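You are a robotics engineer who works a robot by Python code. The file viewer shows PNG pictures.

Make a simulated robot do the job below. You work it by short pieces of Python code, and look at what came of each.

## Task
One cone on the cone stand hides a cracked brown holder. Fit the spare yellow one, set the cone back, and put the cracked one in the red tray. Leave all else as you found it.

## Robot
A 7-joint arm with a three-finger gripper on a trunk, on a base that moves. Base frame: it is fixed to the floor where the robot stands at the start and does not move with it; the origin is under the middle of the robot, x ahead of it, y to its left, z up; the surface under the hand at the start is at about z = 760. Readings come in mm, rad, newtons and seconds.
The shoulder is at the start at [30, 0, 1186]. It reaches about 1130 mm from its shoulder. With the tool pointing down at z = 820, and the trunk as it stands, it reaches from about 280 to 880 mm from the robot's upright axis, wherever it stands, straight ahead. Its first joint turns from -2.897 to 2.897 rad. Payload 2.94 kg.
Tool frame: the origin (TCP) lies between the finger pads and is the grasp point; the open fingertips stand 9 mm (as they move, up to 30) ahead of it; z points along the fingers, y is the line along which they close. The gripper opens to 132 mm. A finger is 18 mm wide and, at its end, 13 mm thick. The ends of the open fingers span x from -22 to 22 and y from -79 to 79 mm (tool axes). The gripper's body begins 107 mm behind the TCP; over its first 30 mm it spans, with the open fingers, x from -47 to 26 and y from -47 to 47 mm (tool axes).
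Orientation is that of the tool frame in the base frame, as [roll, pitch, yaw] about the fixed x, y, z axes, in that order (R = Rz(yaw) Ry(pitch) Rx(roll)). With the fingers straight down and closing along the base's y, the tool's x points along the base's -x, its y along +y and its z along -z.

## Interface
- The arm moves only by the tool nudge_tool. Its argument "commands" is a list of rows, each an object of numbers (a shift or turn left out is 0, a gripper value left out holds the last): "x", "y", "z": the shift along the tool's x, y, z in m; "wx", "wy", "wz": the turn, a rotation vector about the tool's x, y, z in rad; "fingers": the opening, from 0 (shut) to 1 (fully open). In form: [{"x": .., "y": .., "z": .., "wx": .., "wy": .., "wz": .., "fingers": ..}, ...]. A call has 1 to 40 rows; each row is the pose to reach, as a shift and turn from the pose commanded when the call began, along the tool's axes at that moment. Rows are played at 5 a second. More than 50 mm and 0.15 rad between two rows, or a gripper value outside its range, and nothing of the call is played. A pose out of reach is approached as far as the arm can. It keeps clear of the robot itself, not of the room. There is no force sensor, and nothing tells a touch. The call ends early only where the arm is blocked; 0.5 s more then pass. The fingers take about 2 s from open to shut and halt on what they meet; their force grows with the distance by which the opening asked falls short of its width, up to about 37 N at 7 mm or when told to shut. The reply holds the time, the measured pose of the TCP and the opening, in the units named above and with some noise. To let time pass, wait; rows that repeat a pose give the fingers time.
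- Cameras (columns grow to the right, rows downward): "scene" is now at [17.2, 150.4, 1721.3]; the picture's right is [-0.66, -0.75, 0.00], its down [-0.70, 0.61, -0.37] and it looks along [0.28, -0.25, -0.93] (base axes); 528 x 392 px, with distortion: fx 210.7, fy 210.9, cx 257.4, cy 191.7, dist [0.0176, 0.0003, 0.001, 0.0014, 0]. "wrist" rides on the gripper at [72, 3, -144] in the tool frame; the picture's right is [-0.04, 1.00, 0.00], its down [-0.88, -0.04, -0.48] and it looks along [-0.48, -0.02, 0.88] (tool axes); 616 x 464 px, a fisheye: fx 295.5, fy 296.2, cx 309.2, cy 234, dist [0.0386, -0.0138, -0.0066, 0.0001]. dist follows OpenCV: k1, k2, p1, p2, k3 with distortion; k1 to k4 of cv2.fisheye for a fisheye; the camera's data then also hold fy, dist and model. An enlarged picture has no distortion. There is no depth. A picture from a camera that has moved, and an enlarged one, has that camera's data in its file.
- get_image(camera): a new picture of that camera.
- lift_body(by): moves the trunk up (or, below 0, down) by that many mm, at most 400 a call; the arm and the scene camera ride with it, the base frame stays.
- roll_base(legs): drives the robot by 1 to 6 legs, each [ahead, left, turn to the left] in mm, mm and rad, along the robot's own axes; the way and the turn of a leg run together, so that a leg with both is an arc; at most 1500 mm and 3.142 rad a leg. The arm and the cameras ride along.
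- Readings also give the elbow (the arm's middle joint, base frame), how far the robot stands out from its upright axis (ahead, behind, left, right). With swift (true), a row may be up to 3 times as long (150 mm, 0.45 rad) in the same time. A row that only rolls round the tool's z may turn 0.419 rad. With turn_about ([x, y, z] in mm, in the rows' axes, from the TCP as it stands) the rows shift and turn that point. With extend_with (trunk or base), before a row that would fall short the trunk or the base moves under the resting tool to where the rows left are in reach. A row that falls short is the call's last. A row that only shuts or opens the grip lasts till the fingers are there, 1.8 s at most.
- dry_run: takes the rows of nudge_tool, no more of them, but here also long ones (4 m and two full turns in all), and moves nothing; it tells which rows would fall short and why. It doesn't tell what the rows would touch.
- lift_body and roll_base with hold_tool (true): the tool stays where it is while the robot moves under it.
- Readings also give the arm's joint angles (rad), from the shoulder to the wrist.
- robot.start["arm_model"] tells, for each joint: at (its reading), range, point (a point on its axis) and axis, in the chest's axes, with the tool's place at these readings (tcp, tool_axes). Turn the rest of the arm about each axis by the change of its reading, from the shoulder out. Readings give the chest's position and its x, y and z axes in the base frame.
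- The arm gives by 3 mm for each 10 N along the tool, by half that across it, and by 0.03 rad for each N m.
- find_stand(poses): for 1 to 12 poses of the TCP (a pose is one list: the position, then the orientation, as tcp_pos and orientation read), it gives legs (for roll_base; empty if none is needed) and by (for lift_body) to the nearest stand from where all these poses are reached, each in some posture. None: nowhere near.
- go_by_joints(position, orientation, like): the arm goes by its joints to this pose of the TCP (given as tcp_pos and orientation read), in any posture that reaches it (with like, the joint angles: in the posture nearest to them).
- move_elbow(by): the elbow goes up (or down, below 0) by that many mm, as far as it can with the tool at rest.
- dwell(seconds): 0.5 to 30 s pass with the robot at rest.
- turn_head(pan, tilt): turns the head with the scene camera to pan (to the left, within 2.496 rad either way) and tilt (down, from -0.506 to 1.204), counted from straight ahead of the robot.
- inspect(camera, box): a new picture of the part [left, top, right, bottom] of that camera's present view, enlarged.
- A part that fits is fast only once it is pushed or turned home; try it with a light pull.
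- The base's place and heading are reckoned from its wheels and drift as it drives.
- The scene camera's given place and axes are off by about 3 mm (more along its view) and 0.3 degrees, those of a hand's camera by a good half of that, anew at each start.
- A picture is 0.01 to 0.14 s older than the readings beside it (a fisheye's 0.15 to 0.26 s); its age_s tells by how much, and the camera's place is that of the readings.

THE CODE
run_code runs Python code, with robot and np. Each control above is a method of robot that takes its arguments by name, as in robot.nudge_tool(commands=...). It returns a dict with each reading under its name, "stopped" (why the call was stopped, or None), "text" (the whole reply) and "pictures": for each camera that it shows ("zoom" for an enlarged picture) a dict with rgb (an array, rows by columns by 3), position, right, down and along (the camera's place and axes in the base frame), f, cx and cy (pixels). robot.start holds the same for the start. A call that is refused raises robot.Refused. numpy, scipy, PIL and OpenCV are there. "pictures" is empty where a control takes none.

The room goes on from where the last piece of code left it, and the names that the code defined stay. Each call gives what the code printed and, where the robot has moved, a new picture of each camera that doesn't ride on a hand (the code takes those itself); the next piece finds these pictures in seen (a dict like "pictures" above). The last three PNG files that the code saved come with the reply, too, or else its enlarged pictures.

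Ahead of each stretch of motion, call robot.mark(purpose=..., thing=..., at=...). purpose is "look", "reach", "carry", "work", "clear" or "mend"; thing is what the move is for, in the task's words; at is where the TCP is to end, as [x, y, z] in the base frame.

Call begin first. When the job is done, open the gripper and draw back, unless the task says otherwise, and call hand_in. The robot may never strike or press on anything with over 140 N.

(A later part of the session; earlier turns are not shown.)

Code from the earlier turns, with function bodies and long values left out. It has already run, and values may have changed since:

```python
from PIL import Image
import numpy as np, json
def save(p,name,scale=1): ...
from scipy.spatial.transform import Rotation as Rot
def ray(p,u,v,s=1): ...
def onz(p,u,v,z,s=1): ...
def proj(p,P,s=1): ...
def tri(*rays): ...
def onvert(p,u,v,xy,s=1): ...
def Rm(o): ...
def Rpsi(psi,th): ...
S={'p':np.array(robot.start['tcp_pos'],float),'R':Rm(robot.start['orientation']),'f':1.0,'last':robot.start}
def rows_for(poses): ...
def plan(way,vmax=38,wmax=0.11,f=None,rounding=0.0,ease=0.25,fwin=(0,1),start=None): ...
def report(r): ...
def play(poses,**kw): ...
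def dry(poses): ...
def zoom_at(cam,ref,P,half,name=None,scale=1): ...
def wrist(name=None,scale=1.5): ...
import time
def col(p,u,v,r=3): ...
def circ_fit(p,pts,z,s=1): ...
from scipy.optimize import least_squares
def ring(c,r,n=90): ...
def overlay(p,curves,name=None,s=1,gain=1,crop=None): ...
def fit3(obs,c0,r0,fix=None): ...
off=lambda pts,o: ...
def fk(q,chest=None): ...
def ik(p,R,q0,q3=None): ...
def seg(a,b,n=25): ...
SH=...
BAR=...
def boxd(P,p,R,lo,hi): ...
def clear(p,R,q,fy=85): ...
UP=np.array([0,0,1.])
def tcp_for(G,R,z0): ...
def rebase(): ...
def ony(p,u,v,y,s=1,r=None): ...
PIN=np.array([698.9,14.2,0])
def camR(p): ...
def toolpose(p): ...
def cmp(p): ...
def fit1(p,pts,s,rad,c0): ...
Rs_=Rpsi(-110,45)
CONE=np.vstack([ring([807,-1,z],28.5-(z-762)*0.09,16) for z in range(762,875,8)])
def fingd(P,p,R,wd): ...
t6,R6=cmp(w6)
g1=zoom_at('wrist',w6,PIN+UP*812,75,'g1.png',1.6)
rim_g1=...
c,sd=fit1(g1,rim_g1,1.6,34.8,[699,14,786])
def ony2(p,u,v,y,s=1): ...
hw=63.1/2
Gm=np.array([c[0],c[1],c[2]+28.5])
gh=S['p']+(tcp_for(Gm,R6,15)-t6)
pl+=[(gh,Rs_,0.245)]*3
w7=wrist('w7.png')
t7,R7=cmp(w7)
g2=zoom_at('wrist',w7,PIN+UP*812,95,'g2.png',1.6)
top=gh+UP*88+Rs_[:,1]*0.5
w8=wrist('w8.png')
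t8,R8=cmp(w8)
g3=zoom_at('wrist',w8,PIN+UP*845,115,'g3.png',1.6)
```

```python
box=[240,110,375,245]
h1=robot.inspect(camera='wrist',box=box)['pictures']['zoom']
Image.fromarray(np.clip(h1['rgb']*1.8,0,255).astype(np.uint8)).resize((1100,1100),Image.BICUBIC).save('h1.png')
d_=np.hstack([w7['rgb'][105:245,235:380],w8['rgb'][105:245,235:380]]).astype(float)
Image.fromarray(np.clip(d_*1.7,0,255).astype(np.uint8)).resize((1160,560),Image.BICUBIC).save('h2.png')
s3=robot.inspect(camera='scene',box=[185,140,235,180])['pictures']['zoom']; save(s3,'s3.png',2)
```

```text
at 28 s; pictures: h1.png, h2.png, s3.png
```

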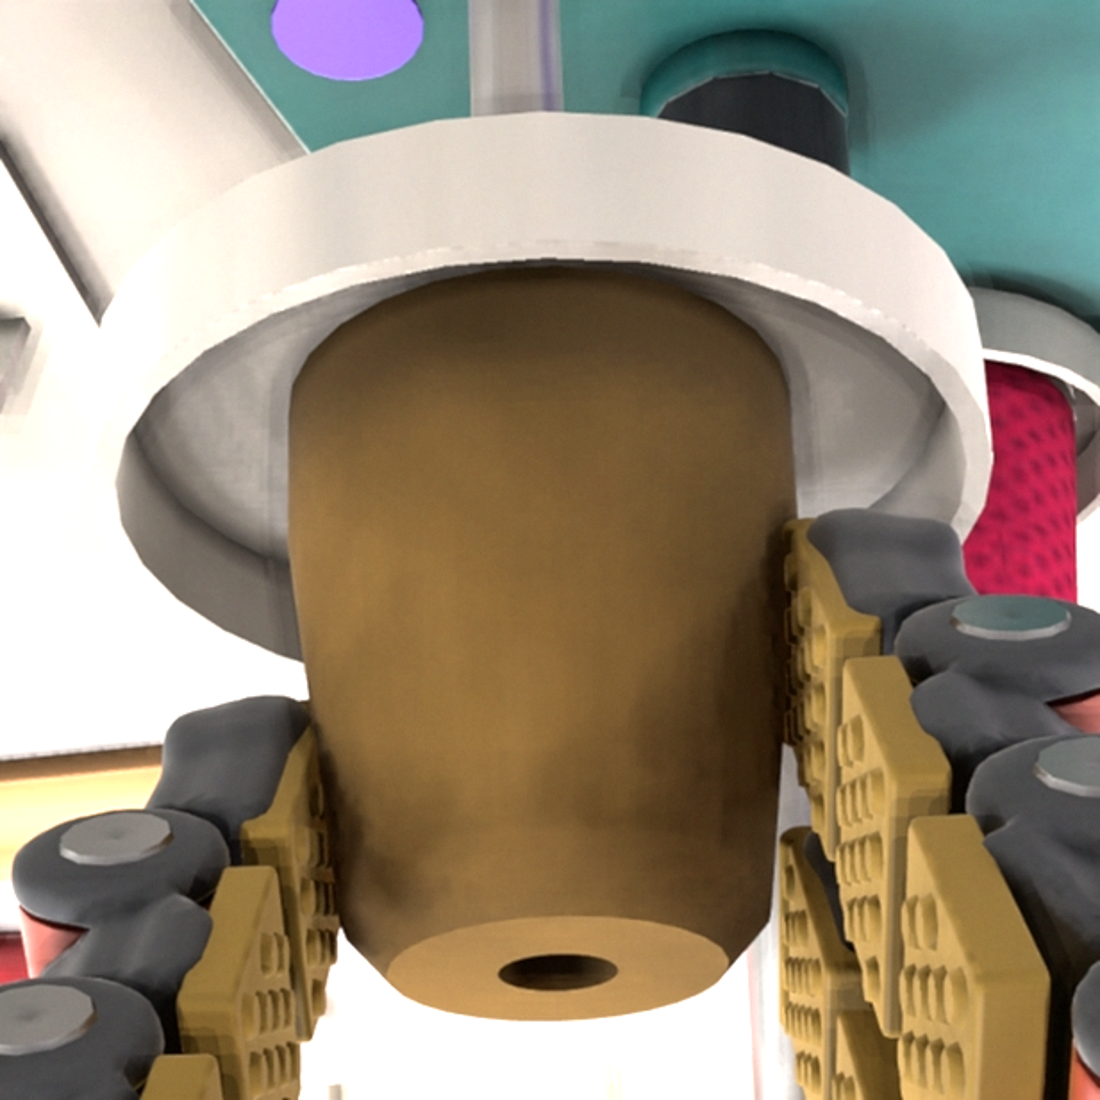

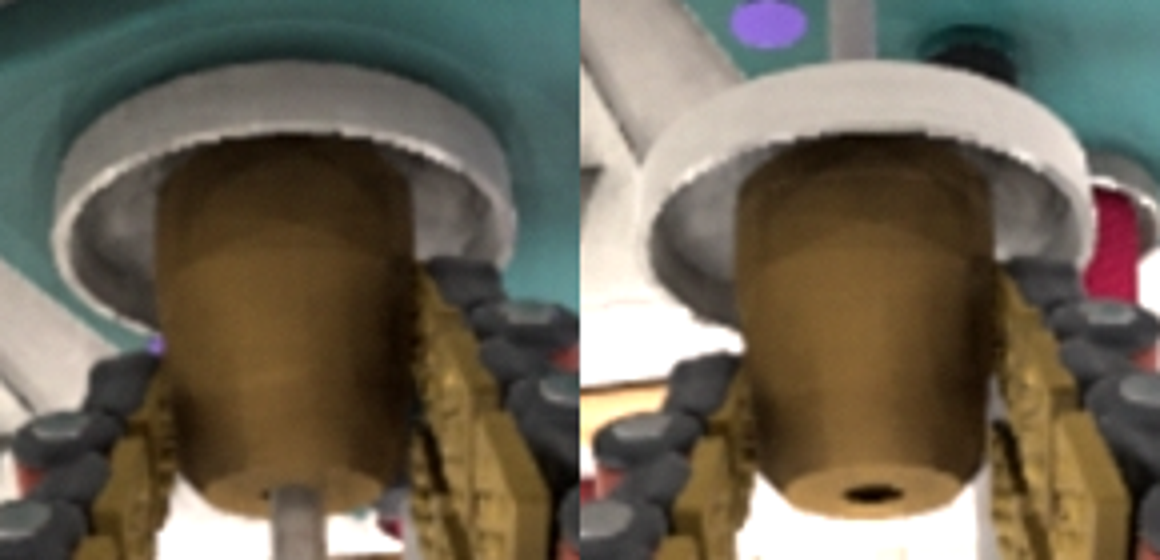

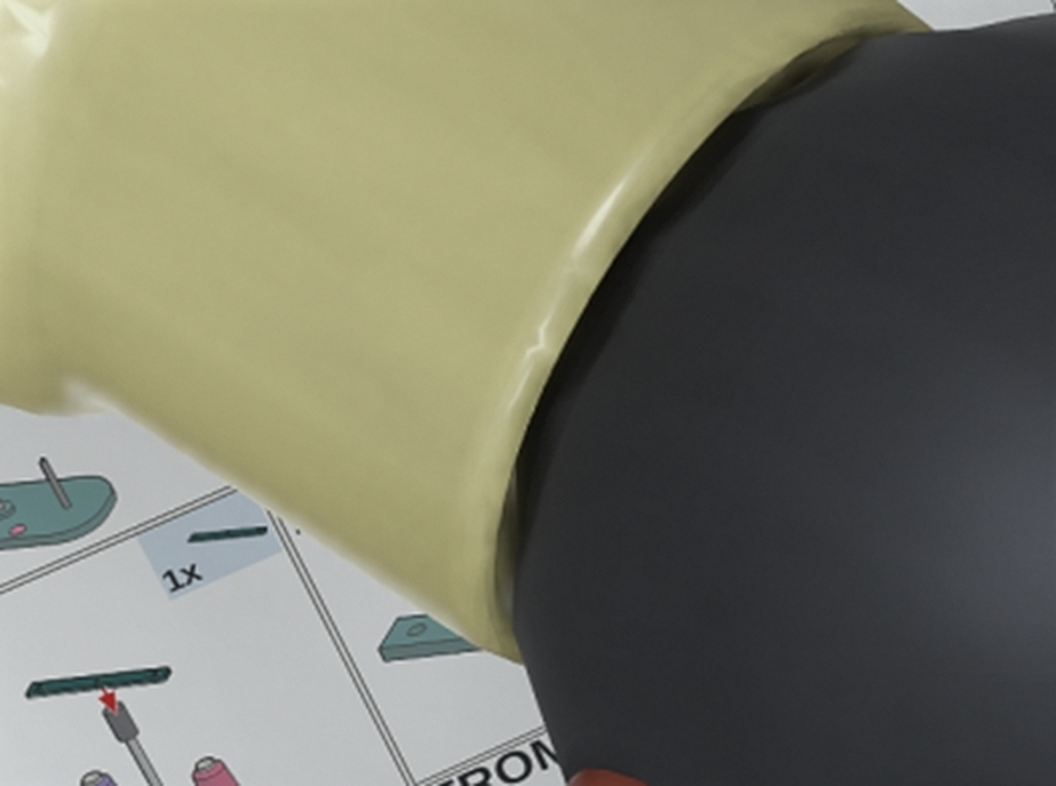

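```python
rim_g2=[(215,285),(235,232),(300,183),(400,152),(500,145),(600,153),(690,187),(748,232),(767,280),(225,330),(270,375),(330,405)]
c7,sd=fit1(g2,rim_g2,1.6,34.8,[699,14,786]); print('dish in w7',c7,sd)
print('pin in w7',onvert(g2,514,793,c7[:2],1.6),'hole',onvert(g2,502,597,c7[:2],1.6))
loc=R7.T@(c7-t7); c8=t8+R8@loc; print('dish now',c8,'tool',loc)
zb=c8[2]-88-11.5
near=onz(g3,505,283,zb,1.6); dirh=near[:2]-np.array(g3['position'])[:2]; dirh/=np.linalg.norm(dirh)
print('pin foot',near[:2]+4*dirh, 'upper',onvert(g3,512,528,near[:2]+4*dirh,1.6))
overlay(g3,[ring(c8,34.8),seg(c8,c8-UP*100,40),ring([c8[0],c8[1],zb],4,16)],'o1.png',s=1.6,gain=1.5)
Rt=Rpsi(-128,45); G_=gh+Rs_[:,2]*15
for psi in (-110,-120,-130):
    R=Rpsi(psi,45); p=tcp_for(G_,R,15); q=ik(p,R,S['last']['joint angles']); print(psi,np.round(q,2),clear(p,R,q,50),fingd(CONE,p,R,37))
```

```text
dish in w7 [700.45  18.24 786.42] 0.23
pin in w7 [701.58  17.81 848.75] hole [700.91  18.07 824.95]
dish now [702.5   16.85 874.48] tool [21.21 -0.83 34.32]
pin foot [700.76  14.86] upper [700.77  14.86 832.97]
-110 [-0.27  1.11  0.37  0.82 -0.62  1.4   2.48] (95, 90, 76, 181) 41.3
-120 [-0.24  1.21  0.3   0.72 -0.54  1.52  2.53] (108, 112, 76, 147) 38.3
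-130 [-0.21  1.32  0.21  0.61 -0.45  1.65  2.59] (113, 130, 75, 114) 31.3
at 28 s; pictures: o1.png
```

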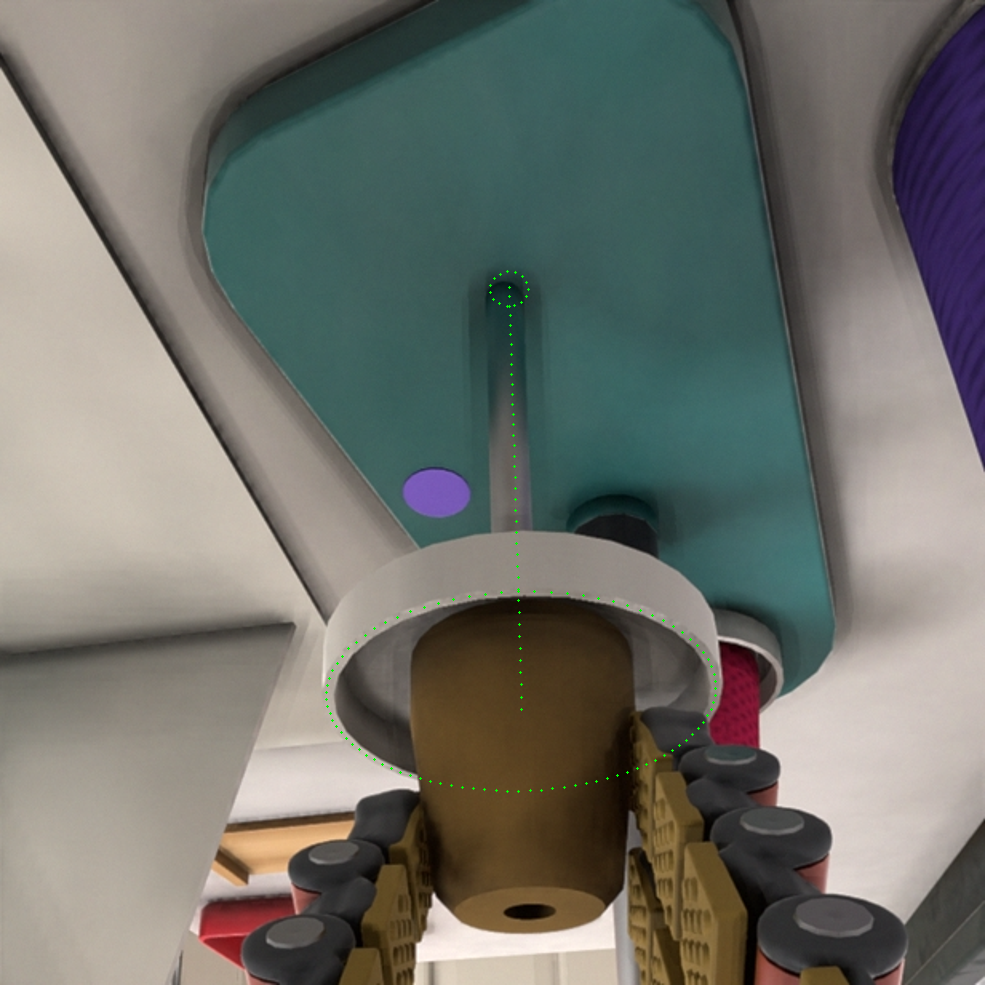

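```python
yv=Rs_[:,1]
seat=gh.copy()
robot.mark(purpose='mend',thing='dish that came up with the cracked brown holder',at=seat.round(1).tolist())
pl=[(seat+UP*h+yv*dy,Rs_,None) for h,dy in [(85,0),(80,-0.4),(75,-0.4),(70,-0.4),(63,-0.3),(52,-0.2),(38,0),(24,0),(13,0.2),(6,0.2),(2,0.2),(-1,0.2),(-3.5,0.2)]]
r=play(pl)
time.sleep(0.3)
w9=wrist('w9.png'); t9,R9=cmp(w9)
g4=zoom_at('wrist',w9,PIN+UP*812,95,'g4.png',1.6)
```

```text
stopped None | t 30.4 tcp [704.9, 24.1, 827.4] err [ 1.3  -2.72  4.46] rot err(mrad) [-1.23 -4.52  1.93] width 35.9
  joints [-0.267, 1.098, 0.382, 0.826, -0.628, 1.393, 2.484] elbow [440.5, 115.4, 1268.2] chest [6.4, 2.1, 1186.3]
cam-derived tcp [705.04  25.49 826.76] minus cmd [ 1.44 -1.34  3.82] rot [-2.74 -2.72  1.97]
at 30 s; pictures: scene, w9.png, g4.png
```

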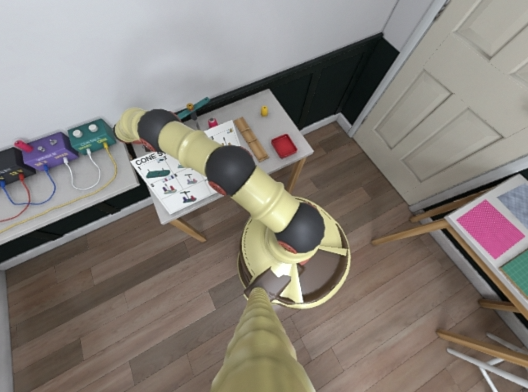

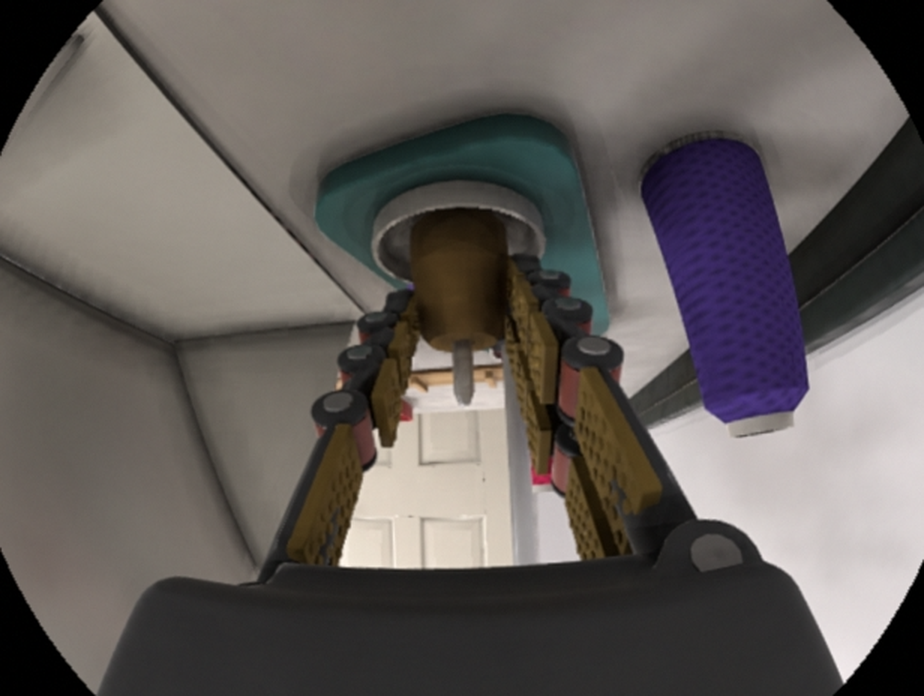

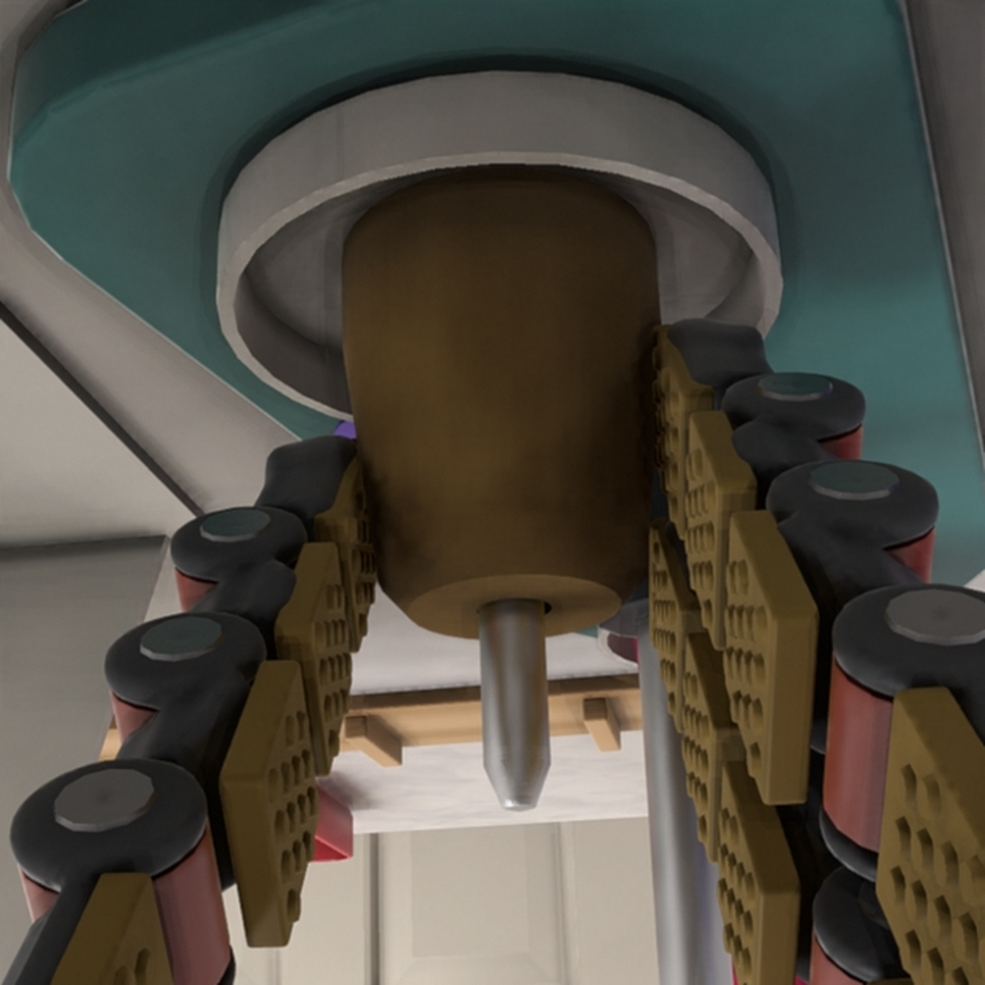

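```python
hv=np.array([np.cos(np.radians(-110)),np.sin(np.radians(-110)),0])
AX=S['p']+hv*10-yv*0.5
def about(p,R,deg,ax):
    Q=Rot.from_euler('z',deg,degrees=True).as_matrix(); return ax+Q@(p-ax),Q@R
p0=S['p'].copy()
pl=[about(p0,Rs_,a,AX)+(None,) for a in (-2,-6,-10,-13.5,-15)]
pe,Re=pl[-1][:2]
pl+=[(pe+UP*h,Re,None) for h in (3,8,14,18.5)]
robot.mark(purpose='mend',thing='dish stuck to the cracked brown holder',at=pl[-1][0].round(1).tolist())
r=play(pl)
time.sleep(0.4)
w10=wrist('w10.png'); t10,R10=cmp(w10)
g5=zoom_at('wrist',w10,PIN+UP*812,95,'g5.png',1.6)
```

```text
stopped None | t 32.5 tcp [708.0, 22.6, 840.6] err [ 2.14 -2.9  -0.84] rot err(mrad) [ 0.5  -1.72  5.19] width 35.7
  joints [-0.222, 1.211, 0.281, 0.689, -0.497, 1.581, 2.557] elbow [453.6, 94.9, 1238.6] chest [7.0, 3.1, 1185.3]
cam-derived tcp [708.11  24.14 839.8 ] minus cmd [ 2.25 -1.36 -1.63] rot [ 0.81 -1.29  4.74]
at 33 s; pictures: scene, w10.png, g5.png
```

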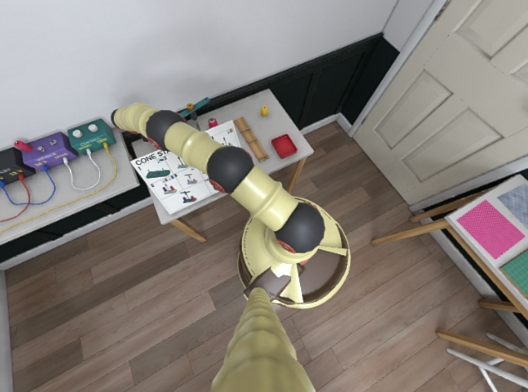

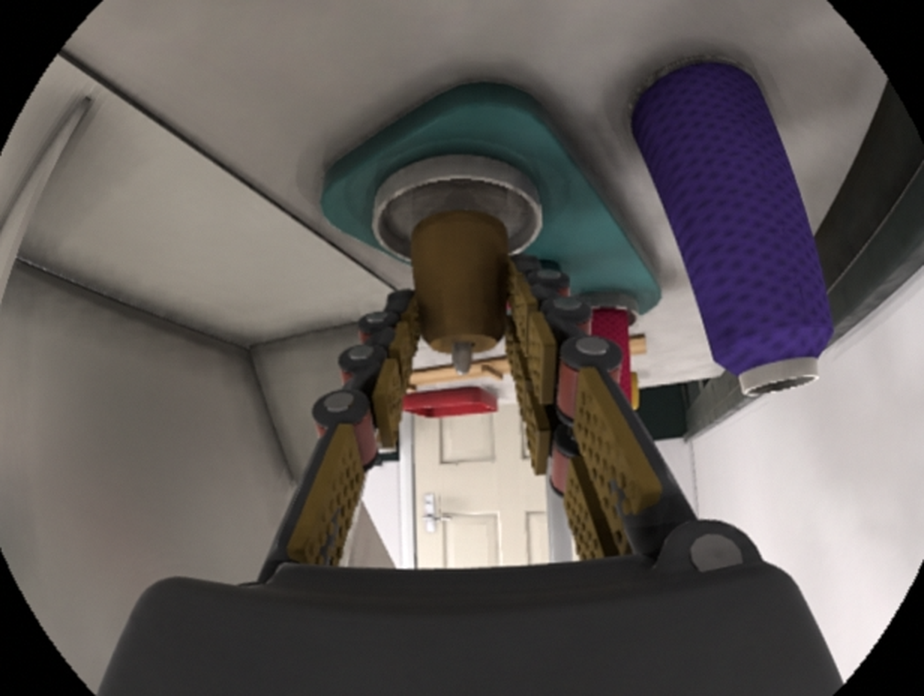

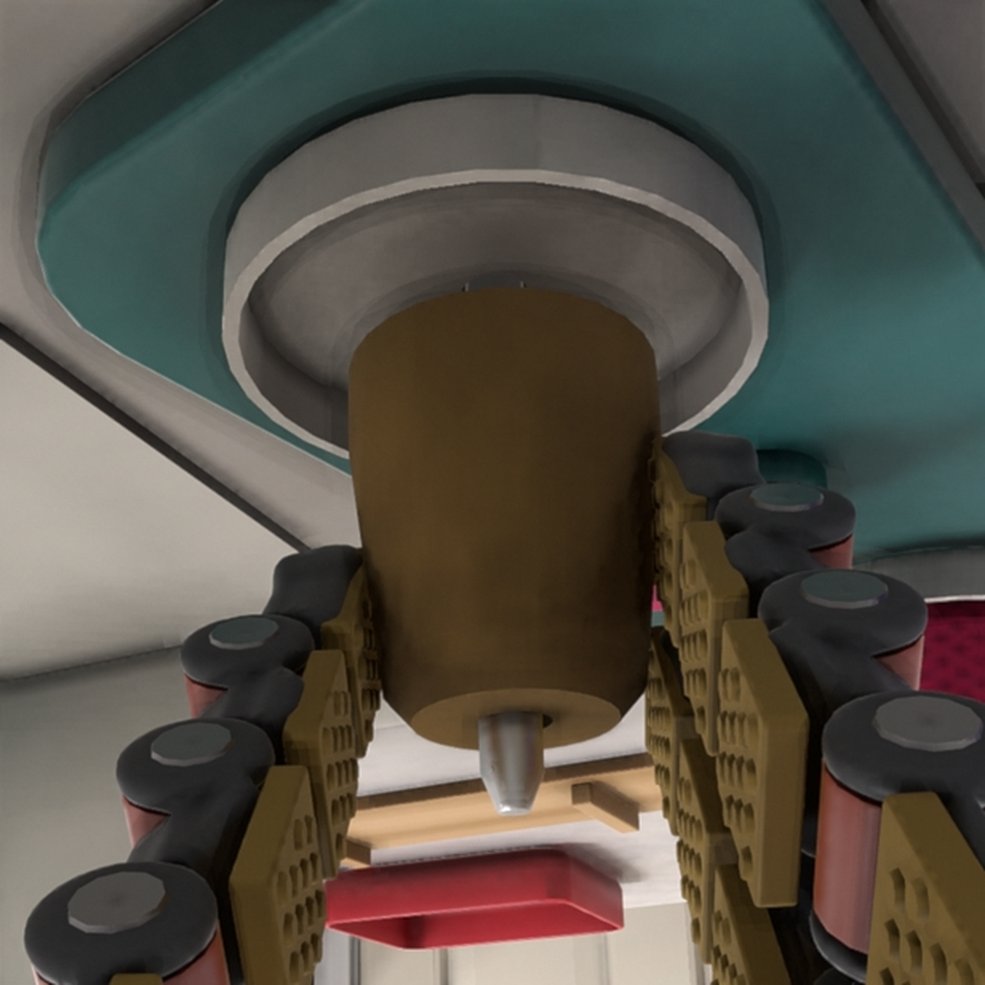

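```python
def plan2(way,acc=9.0,wmax=0.11,f=None,fwin=(0,1),v0=0.,v1=0.):
    """way: (p,R,blend mm,vmax mm/row on the leg up to this point)"""
    P=[S['p'].copy()]+[np.array(a[0],float) for a in way]; Rs=[S['R']]+[a[1] for a in way]
    rv=[Rot.from_matrix(R) for R in Rs]
    L=[max(np.linalg.norm(P[i+1]-P[i]),1e-3) for i in range(len(way))]
    def lerp(i,u): return P[i]+(P[i+1]-P[i])*u, rv[i]*Rot.from_rotvec((rv[i].inv()*rv[i+1]).as_rotvec()*u)
    def mix(a,b,u): return a[0]+(b[0]-a[0])*u, a[1]*Rot.from_rotvec((a[1].inv()*b[1]).as_rotvec()*u)
    D=[];V=[]
    bl=[0]+[a[2] for a in way[:-1]]+[0]
    cut=[]
    for i in range(len(way)):
        a,b=bl[i],bl[i+1]; k=min(1,L[i]/(a+b+1e-9)); cut.append((a*k/L[i],1-b*k/L[i]))
    for i in range(len(way)):
        for u in np.linspace(cut[i][0],cut[i][1],60): D.append(lerp(i,u)); V.append(way[i][3])
        if i<len(way)-1 and bl[i+1]>0:
            A,B,C=lerp(i,cut[i][1]),lerp(i,1),lerp(i+1,cut[i+1][0])
            for u in np.linspace(0,1,40): D.append(mix(mix(A,B,u),mix(B,C,u),u)); V.append(way[i][3]*(1-u)+way[i+1][3]*u)
    ds=np.array([np.linalg.norm(D[i+1][0]-D[i][0]) for i in range(len(D)-1)])
    dw=np.array([(D[i][1].inv()*D[i+1][1]).magnitude() for i in range(len(D)-1)])
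    V=np.array(V,float); ds=np.maximum(ds,dw*V[1:]/wmax)+1e-6
    V[0]=v0;V[-1]=v1
    for i in range(1,len(V)): V[i]=min(V[i],np.sqrt(V[i-1]**2+2*acc*ds[i-1]))
    for i in range(len(V)-2,-1,-1): V[i]=min(V[i],np.sqrt(V[i+1]**2+2*acc*ds[i]))
    T=np.r_[0,np.cumsum(2*ds/(V[1:]+V[:-1]+1e-9))]; n=int(np.ceil(T[-1])); sc=np.r_[0,np.cumsum(ds)]/ds.sum(); out=[]
    for k in range(1,n+1):
        x=np.interp(k/n*T[-1],T,np.arange(len(T))); i=min(int(x),len(D)-2); p,R=mix(D[i],D[i+1],x-i)
        u=np.interp(x,np.arange(len(T)),sc)
        out.append((p,R.as_matrix(),None if f is None else S['f']+(f-S['f'])*np.clip((u-fwin[0])/(fwin[1]-fwin[0]),0,1)))
    return out
def check(pl,held=True,fy=62,verbose=True):
    q=S['last']['joint angles']; o=[]
    for p,R,f in pl:
        q=ik(p,R,q); G=p+R[:,2]*15; A=seg(G-UP*38,G+UP*13,6)
        dh=round(np.linalg.norm(A[:,None]-np.vstack([SH,BAR,CONE])[None],axis=2).min()-21)
        o.append(clear(p,R,q,fy)+(dh,))
        if verbose: print(p.round(0),np.round(q,2).tolist(),o[-1])
    print('rows',len(pl),'min (forearm axis-sheet, hand-sheet, hand-bar, wrist-wall, held)',np.array(o).min(0))
Rr=Rpsi(-55,45)
BROWN=np.array([530,-435,0.])
Gz=(seat[2]-15*0.7071)-14.5   # commanded height of the grasp point with the holder on the table
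tb=tcp_for(BROWN+UP*Gz,Rr,15)
p1,R1=about(S['p'],S['R'],10,AX); p1[2]=seat[2]+100
way=[(p1,R1,14,18),([738,105,995],Rs_,50,44),([735,75,1140],Rpsi(-102,45),70,44),([600,-300,1135],Rpsi(-66,45),110,46),(tb+UP*90,Rr,60,46),(tb+UP*25,Rr,0,25)]
pl=plan2(way); check(pl); d=dry(pl); print(tb)
```

```text
[706.  26. 846.] [-0.22, 1.22, 0.27, 0.68, -0.5, 1.59, 2.55] (124, 114, 62, 132, 62)
[706.  26. 859.] [-0.23, 1.18, 0.29, 0.71, -0.51, 1.58, 2.54] (132, 107, 53, 137, 63)
[705.  26. 876.] [-0.24, 1.13, 0.3, 0.75, -0.53, 1.56, 2.52] (142, 99, 41, 144, 65)
[705.  26. 894.] [-0.24, 1.08, 0.32, 0.79, -0.54, 1.55, 2.5] (152, 92, 36, 151, 66)
[705.  26. 912.] [-0.25, 1.03, 0.33, 0.83, -0.56, 1.54, 2.48] (160, 83, 36, 158, 59)
[707.  33. 932.] [-0.26, 0.99, 0.33, 0.85, -0.57, 1.54, 2.45] (160, 77, 32, 163, 54)
[716.  54. 951.] [-0.29, 1.01, 0.3, 0.81, -0.57, 1.58, 2.43] (166, 76, 35, 164, 37)
[728.  81. 976.] [-0.32, 1.03, 0.25, 0.76, -0.57, 1.64, 2.39] (178, 76, 38, 165, 33)
[ 736.   97. 1015.] [-0.34, 1.02, 0.22, 0.74, -0.59, 1.69, 2.34] (199, 76, 34, 169, 41)
[ 737.   92. 1058.] [-0.34, 0.95, 0.22, 0.78, -0.61, 1.69, 2.29] (225, 79, 44, 175, 37)
[ 735.   80. 1099.] [-0.33, 0.87, 0.22, 0.84, -0.64, 1.68, 2.23] (254, 86, 64, 183, 34)
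[ 726.   51. 1130.] [-0.31, 0.74, 0.26, 0.95, -0.67, 1.61, 2.18] (274, 100, 74, 195, 42)
[ 712.   10. 1139.] [-0.27, 0.61, 0.31, 1.09, -0.72, 1.5, 2.14] (276, 103, 80, 209, 48)
[ 696.  -32. 1139.] [-0.22, 0.5, 0.36, 1.22, -0.77, 1.37, 2.11] (269, 100, 59, 224, 27)
[ 681.  -75. 1138.] [-0.17, 0.4, 0.41, 1.33, -0.83, 1.26, 2.07] (263, 97, 58, 239, 28)
[ 666. -117. 1137.] [-0.11, 0.31, 0.44, 1.43, -0.89, 1.14, 2.03] (258, 94, 69, 254, 50)
[ 650. -160. 1137.] [-0.04, 0.23, 0.47, 1.52, -0.95, 1.03, 1.99] (254, 92, 78, 268, 57)
[ 635. -202. 1136.] [0.04, 0.17, 0.5, 1.59, -1.02, 0.91, 1.94] (250, 103, 84, 282, 80)
[ 619. -244. 1130.] [0.13, 0.11, 0.52, 1.66, -1.1, 0.79, 1.91] (242, 118, 101, 296, 111)
[ 603. -283. 1114.] [0.22, 0.08, 0.57, 1.7, -1.2, 0.67, 1.9] (225, 102, 120, 310, 137)
[ 588. -316. 1089.] [0.31, 0.05, 0.64, 1.71, -1.34, 0.56, 1.95] (201, 77, 136, 323, 158)
[ 574. -343. 1055.] [0.38, 0.03, 0.74, 1.68, -1.51, 0.47, 2.05] (177, 52, 149, 335, 179)
[ 561. -364. 1017.] [0.44, 0.01, 0.89, 1.61, -1.7, 0.42, 2.18] (157, 54, 161, 346, 197)
[ 549. -385.  979.] [0.5, -0.02, 1.05, 1.52, -1.89, 0.38, 2.3] (150, 71, 179, 356, 221)
[ 537. -405.  941.] [0.56, -0.04, 1.22, 1.39, -2.07, 0.34, 2.42] (156, 88, 204, 367, 246)
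[ 529. -418.  905.] [0.6, -0.03, 1.35, 1.27, -2.22, 0.32, 2.52] (162, 98, 224, 373, 264)
[ 525. -424.  876.] [0.62, -0.01, 1.44, 1.18, -2.31, 0.32, 2.59] (162, 102, 237, 376, 275)
[ 524. -426.  854.] [0.62, 0.02, 1.48, 1.12, -2.36, 0.33, 2.64] (160, 102, 239, 377, 282)
[ 524. -426.  841.] [0.62, 0.04, 1.51, 1.08, -2.38, 0.34, 2.66] (157, 102, 240, 377, 285)
[ 524. -426.  837.] [0.62, 0.05, 1.51, 1.07, -2.39, 0.34, 2.67] (156, 101, 240, 377, 286)
rows 30 min (forearm axis-sheet, hand-sheet, hand-bar, wrist-wall, held) [124  52  32 132  27]
every row is in reach
[ 523.92 -426.31  811.94]
at 33 s; pictures: scene
```

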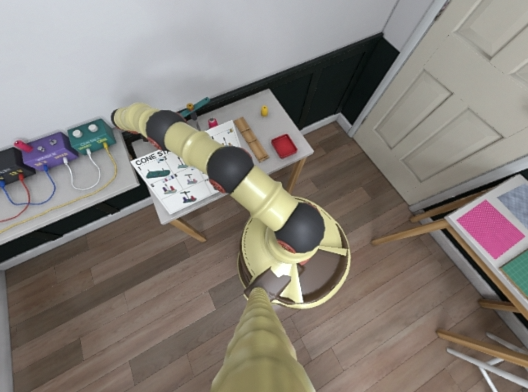

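```python
q0=[0.62,0.3,0.9,1.5,-1.8,0.45,2.3]
YEL=np.array([639.6,-440,0.])
for psi in (-55,-62,-68,-75):
    R=Rpsi(psi,45)
    for nm,G in [('brown',BROWN+UP*800),('yellow',YEL+UP*800),('yellow pre',YEL+UP*800-R[:,2]*90),('tray',np.array([404,-369,804.]))]:
        p=tcp_for(G,R,15); o=[]
        for q3 in (0.6,1.1):
            qq=ik(p,R,q0,q3); o.append((np.round(qq[3:],2).tolist(),clear(p,R,qq,55)[:2]))
        print(psi,nm,o)
```

```text
-55 brown [([1.71, -2.68, 0.6, 3.0], (146, 101)), ([1.38, -2.64, 0.5, 2.94], (150, 101))]
-55 yellow [([1.44, -2.41, 0.46, 2.79], (112, 127)), ([1.05, -2.18, 0.37, 2.55], (111, 127))]
-55 yellow pre [([1.68, -2.38, 0.5, 2.82], (86, 46)), ([1.32, -2.17, 0.41, 2.58], (86, 46))]
-55 tray [([1.99, -2.71, 0.77, 3.0], (173, 116)), ([1.71, -2.71, 0.67, 3.0], (176, 116))]
-62 brown [([1.7, -2.52, 0.62, 2.99], (128, 91)), ([1.34, -2.38, 0.51, 2.82], (128, 91))]
-62 yellow [([1.4, -2.15, 0.49, 2.66], (98, 131)), ([1.0, -1.9, 0.43, 2.39], (94, 131))]
-62 yellow pre [([1.62, -2.1, 0.53, 2.68], (62, 49)), ([1.26, -1.88, 0.47, 2.43], (62, 49))]
-62 tray [([1.95, -2.52, 0.74, 3.0], (156, 99)), ([1.69, -2.54, 0.68, 3.0], (162, 99))]
-68 brown [([1.67, -2.33, 0.62, 2.92], (111, 89)), ([1.31, -2.16, 0.53, 2.73], (111, 89))]
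-68 yellow [([1.36, -1.94, 0.53, 2.56], (89, 130)), ([0.95, -1.7, 0.49, 2.29], (85, 130))]
-68 yellow pre [([1.57, -1.88, 0.56, 2.57], (51, 50)), ([1.19, -1.66, 0.54, 2.32], (51, 50))]
-68 tray [([1.93, -2.37, 0.73, 3.0], (143, 83)), ([1.68, -2.4, 0.69, 3.0], (150, 83))]
-75 brown [([1.62, -2.1, 0.63, 2.83], (95, 93)), ([1.25, -1.92, 0.57, 2.62], (95, 93))]
-75 yellow [([1.3, -1.71, 0.58, 2.45], (87, 126)), ([0.87, -1.5, 0.58, 2.2], (79, 126))]
-75 yellow pre [([1.48, -1.64, 0.62, 2.46], (59, 47)), ([1.1, -1.45, 0.62, 2.23], (59, 47))]
-75 tray [([1.9, -2.21, 0.73, 3.0], (128, 63)), ([1.67, -2.24, 0.7, 3.0], (136, 63))]
at 33 s; pictures: none, as the robot has not moved
```

```python
Rr=Rpsi(-60,45); BROWN=np.array([545,-450,0.])
tb=tcp_for(BROWN+UP*Gz,Rr,15)
way=[(p1,R1,14,18),([740,108,995],Rs_,50,44),([737,78,1150],Rpsi(-102,45),70,44),([615,-340,1140],Rpsi(-70,45),110,46),(tb+UP*100,Rr,60,40),(tb+UP*14,Rr,0,25)]
pl=plan2(way); check(pl,verbose=False)
d=dry(pl+[(tb-UP*3,Rr,None)])
if 'every row is in reach' in d['text']:
    robot.mark(purpose='carry',thing='cracked brown holder',at=tb.round(1).tolist())
    r=play(pl)
    time.sleep(0.4)
    w11=wrist('w11.png'); t11,R11=cmp(w11)
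    g6=zoom_at('wrist',w11,BROWN+UP*790,95,'g6.png',1.4)
```

```text
rows 32 min (forearm axis-sheet, hand-sheet, hand-bar, wrist-wall, held) [124  65  33 132  35]
every row is in reach
stopped None | t 39.9 tcp [543.2, -443.0, 825.2] err [ 3.5  -2.19 -0.74] rot err(mrad) [-0.73  0.06  4.19] width 35.7
  joints [0.588, 0.175, 1.435, 1.025, -2.171, 0.389, 2.541] elbow [245.7, -144.5, 1358.5] chest [4.8, -1.4, 1185.2]
cam-derived tcp [ 542.22 -441.51  824.74] minus cmd [ 2.53 -0.69 -1.2 ] rot [-3.58  0.78  1.6 ]
at 40 s; pictures: scene, w11.png, g6.png
```

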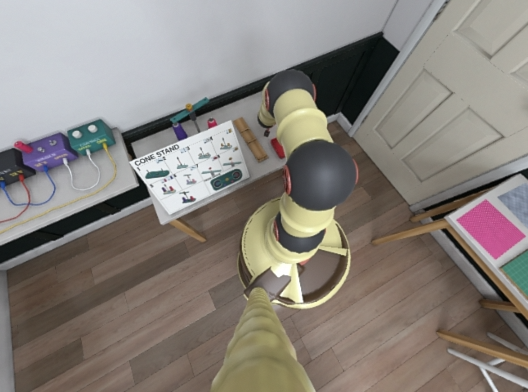

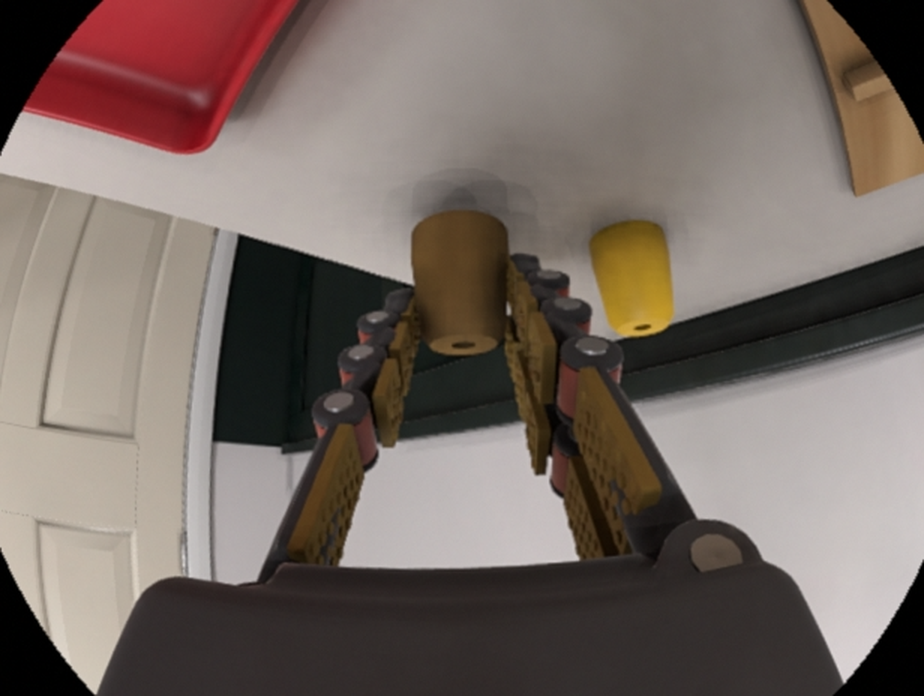

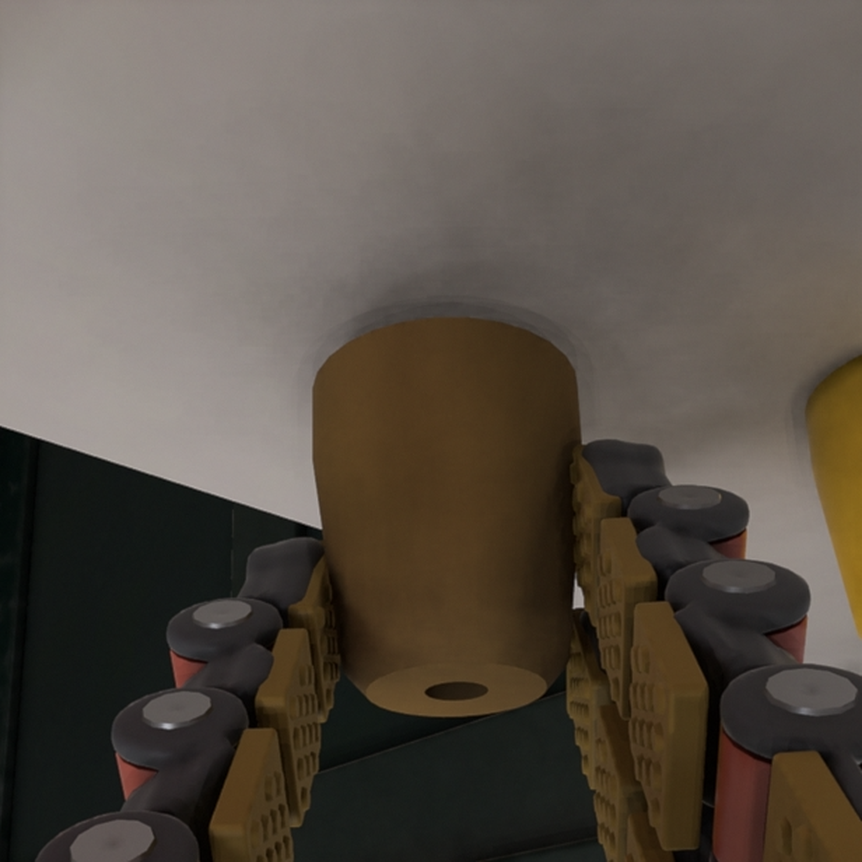

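```python
g7=zoom_at('wrist',w11,YEL+UP*785,55,'g7.png',1.5)
g8=robot.inspect(camera='wrist',box=[255,130,360,245])['pictures']['zoom']; 
Image.fromarray(np.clip(g8['rgb']*1.5,0,255).astype(np.uint8)).resize((924,924),Image.BICUBIC).save('g8.png')
```

```text
at 40 s; pictures: g7.png, g8.png
```

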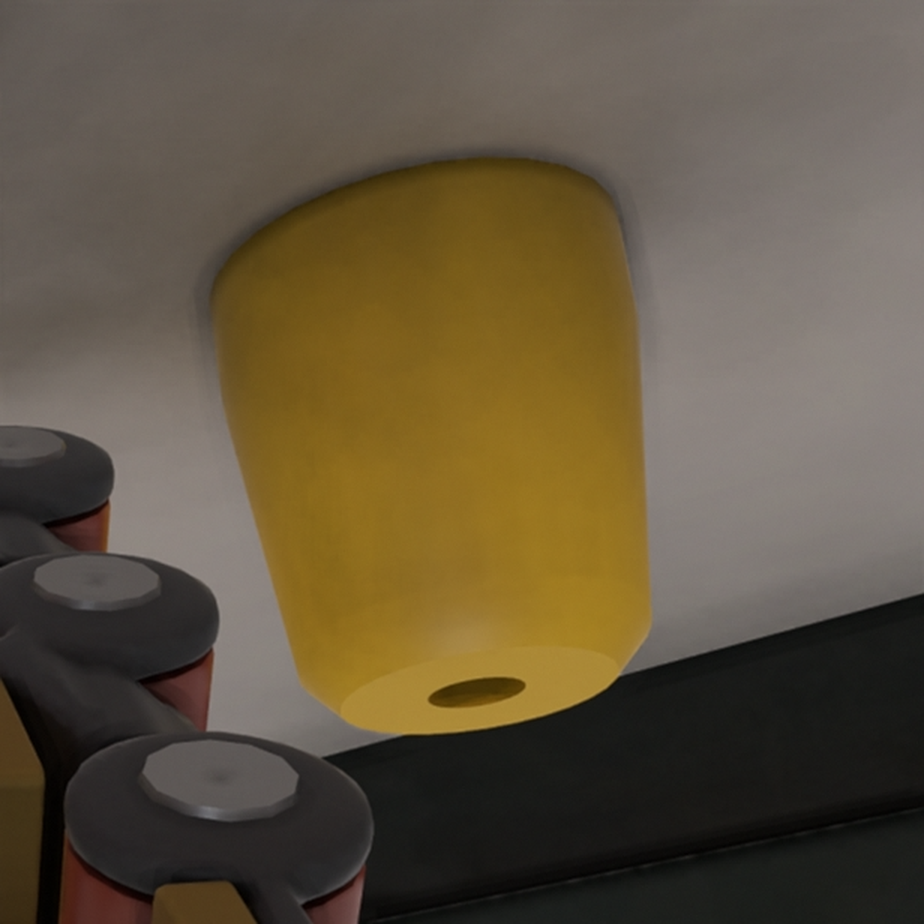

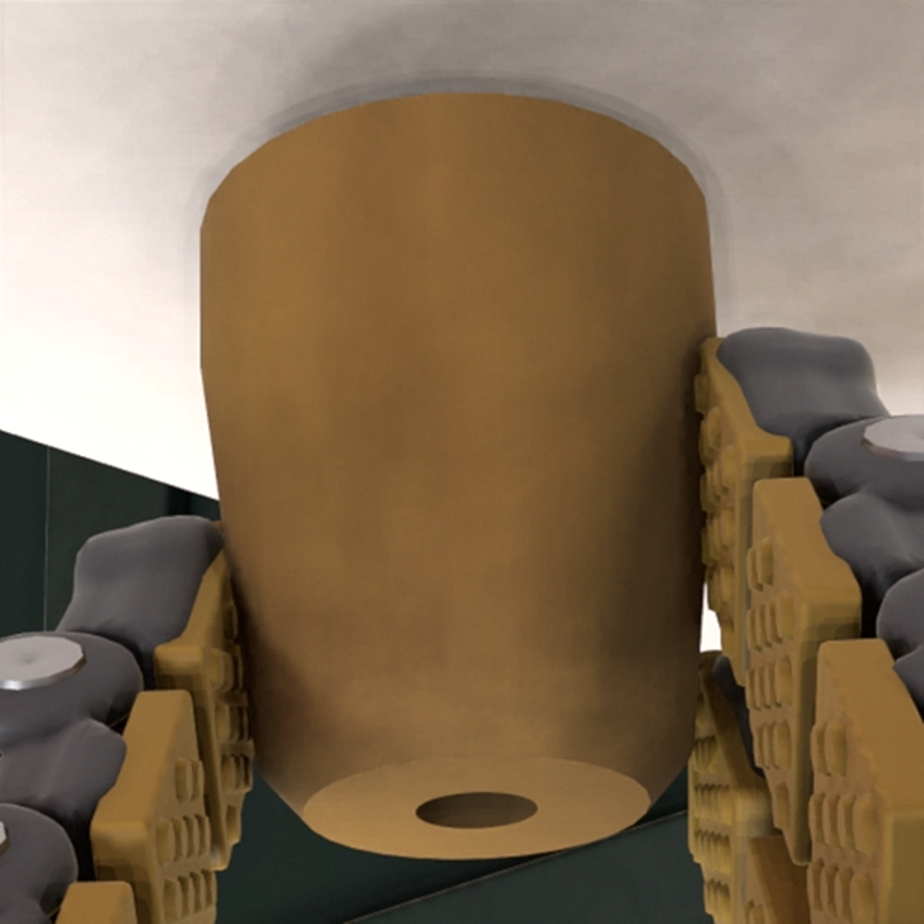

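```python
from scipy.ndimage import map_coordinates, gaussian_filter
def axis_frame(tx,ty):
    return Rot.from_rotvec([tx,ty,0]).as_matrix()
def arc(x,h,r,a0,a1,cam,n=30):
    """arc on the part (pose x: base centre, tilts); angles from the direction towards the camera"""
    d=np.array(cam['position'])[:2]-x[:2]; b=np.arctan2(d[1],d[0]); a=b+np.radians(np.linspace(a0,a1,n))
    L=np.c_[r*np.cos(a),r*np.sin(a),np.full(n,h)]
    return x[:3]+L@axis_frame(x[3],x[4]).T
def edges(p,C,win):
    uv=proj(p,C); t=np.gradient(uv,axis=0); t/=np.linalg.norm(t,axis=1)[:,None]; nrm=np.c_[-t[:,1],t[:,0]]
    if 'sm' not in p: p['sm']=gaussian_filter(p['rgb'].astype(float),(0.8,0.8,0))
    s=np.arange(-win,win+.01,0.25); pts=uv[:,None]+nrm[:,None]*s[None,:,None]
    prof=np.stack([map_coordinates(p['sm'][...,k],[pts[...,1],pts[...,0]],order=1,mode='nearest') for k in range(3)],-1)
    g=np.linalg.norm(np.gradient(prof,axis=1),axis=2); g=gaussian_filter(g,(0,1.5))
    return uv+nrm*s[g.argmax(1)][:,None],nrm
def fit_part(p,x0,arcs,tilt=True,wins=(10,5,3),name=None):
    x=np.array(x0,float)
    for win in wins:
        E=[edges(p,arc(x,*a,p),win) for a in arcs]
        def res(y):
            xx=np.r_[y,x[3:]] if not tilt else y
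            return np.concatenate([((proj(p,arc(xx,*a,p))-e)*n).sum(1) for a,(e,n) in zip(arcs,E)])
        o=least_squares(res,x if tilt else x[:3],loss='soft_l1',f_scale=0.5,x_scale=[1,1,1,.02,.02][:5 if tilt else 3])
        x=o.x if tilt else np.r_[o.x,x[3:]]
    if name: overlay(p,[arc(x,*a,p) for a in arcs],name,s=1.5,gain=1.4)
    return x,round(float(np.median(np.abs(o.fun))),2)
def init_holder(p,top_uv,bot_uv,s,H=48.,rb=20.2,x0=None):
    def res(x):
        xx=np.r_[x,0,0]; return np.r_[proj(p,x+UP*H,s)[0]-top_uv,proj(p,arc(xx,0,rb,0,1,p,2)[0],s)[0]-bot_uv]
    return np.r_[least_squares(res,x0).x,0,0]
xy=init_holder(g7,(477,692),(400,170),1.5,x0=[640,-440,762]); print(xy)
for H in (47,48,49):
  for rb in (20.0,20.5,21):
    arcs=[(0,rb,-70,70),(H,13,-180,180),(H,4.6,-180,180)]
    print(H,rb,fit_part(g7,xy,arcs,tilt=False))
```

```text
[ 638.27 -434.86  761.04    0.      0.  ]
47 20.0 (array([ 634.29, -432.45,  763.51,    0.  ,    0.  ]), 0.52)
47 20.5 (array([ 635.37, -433.23,  763.1 ,    0.  ,    0.  ]), 0.51)
47 21 (array([ 636.37, -433.92,  762.72,    0.  ,    0.  ]), 0.51)
48 20.0 (array([ 636.92, -434.34,  761.52,    0.  ,    0.  ]), 0.28)
48 20.5 (array([ 637.93, -435.12,  761.12,    0.  ,    0.  ]), 0.25)
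48 21 (array([ 638.97, -435.87,  760.72,    0.  ,    0.  ]), 0.26)
49 20.0 (array([ 639.53, -436.26,  759.5 ,    0.  ,    0.  ]), 0.25)
49 20.5 (array([ 640.53, -437.05,  759.11,    0.  ,    0.  ]), 0.25)
49 21 (array([ 641.55, -437.85,  758.7 ,    0.  ,    0.  ]), 0.27)
at 40 s; pictures: none, as the robot has not moved
```

```python
HH,RB=48.5,20.6
HARC=[(0,RB,-70,70),(HH,13,-180,180),(HH,4.6,-180,180)]
xy,e_=fit_part(g7,xy,HARC,tilt=False,name='o1.png'); print('yellow',xy,e_)
xb=init_holder(g8,(477,810),(455,93),1.5,H=HH,rb=RB,x0=[545,-450,776])
xb,e_=fit_part(g8,xb,HARC,tilt=False); print('brown',xb,e_, 'base in tool',R11.T@(xb[:3]-t11))
xb2,e_=fit_part(g8,xb,HARC,tilt=True,name='o2.png'); print('brown tilt',xb2[:3],np.degrees(xb2[3:]),e_)
```

```text
yellow [ 639.42 -436.23  760.04    0.      0.  ] 0.25
brown [ 548.03 -452.    775.83    0.      0.  ] 0.37 base in tool [26.22 -0.11 43.  ]
brown tilt [ 547.8  -452.19  775.85] [-0.36  0.33] 0.25
at 40 s; pictures: o1.png, o2.png
```

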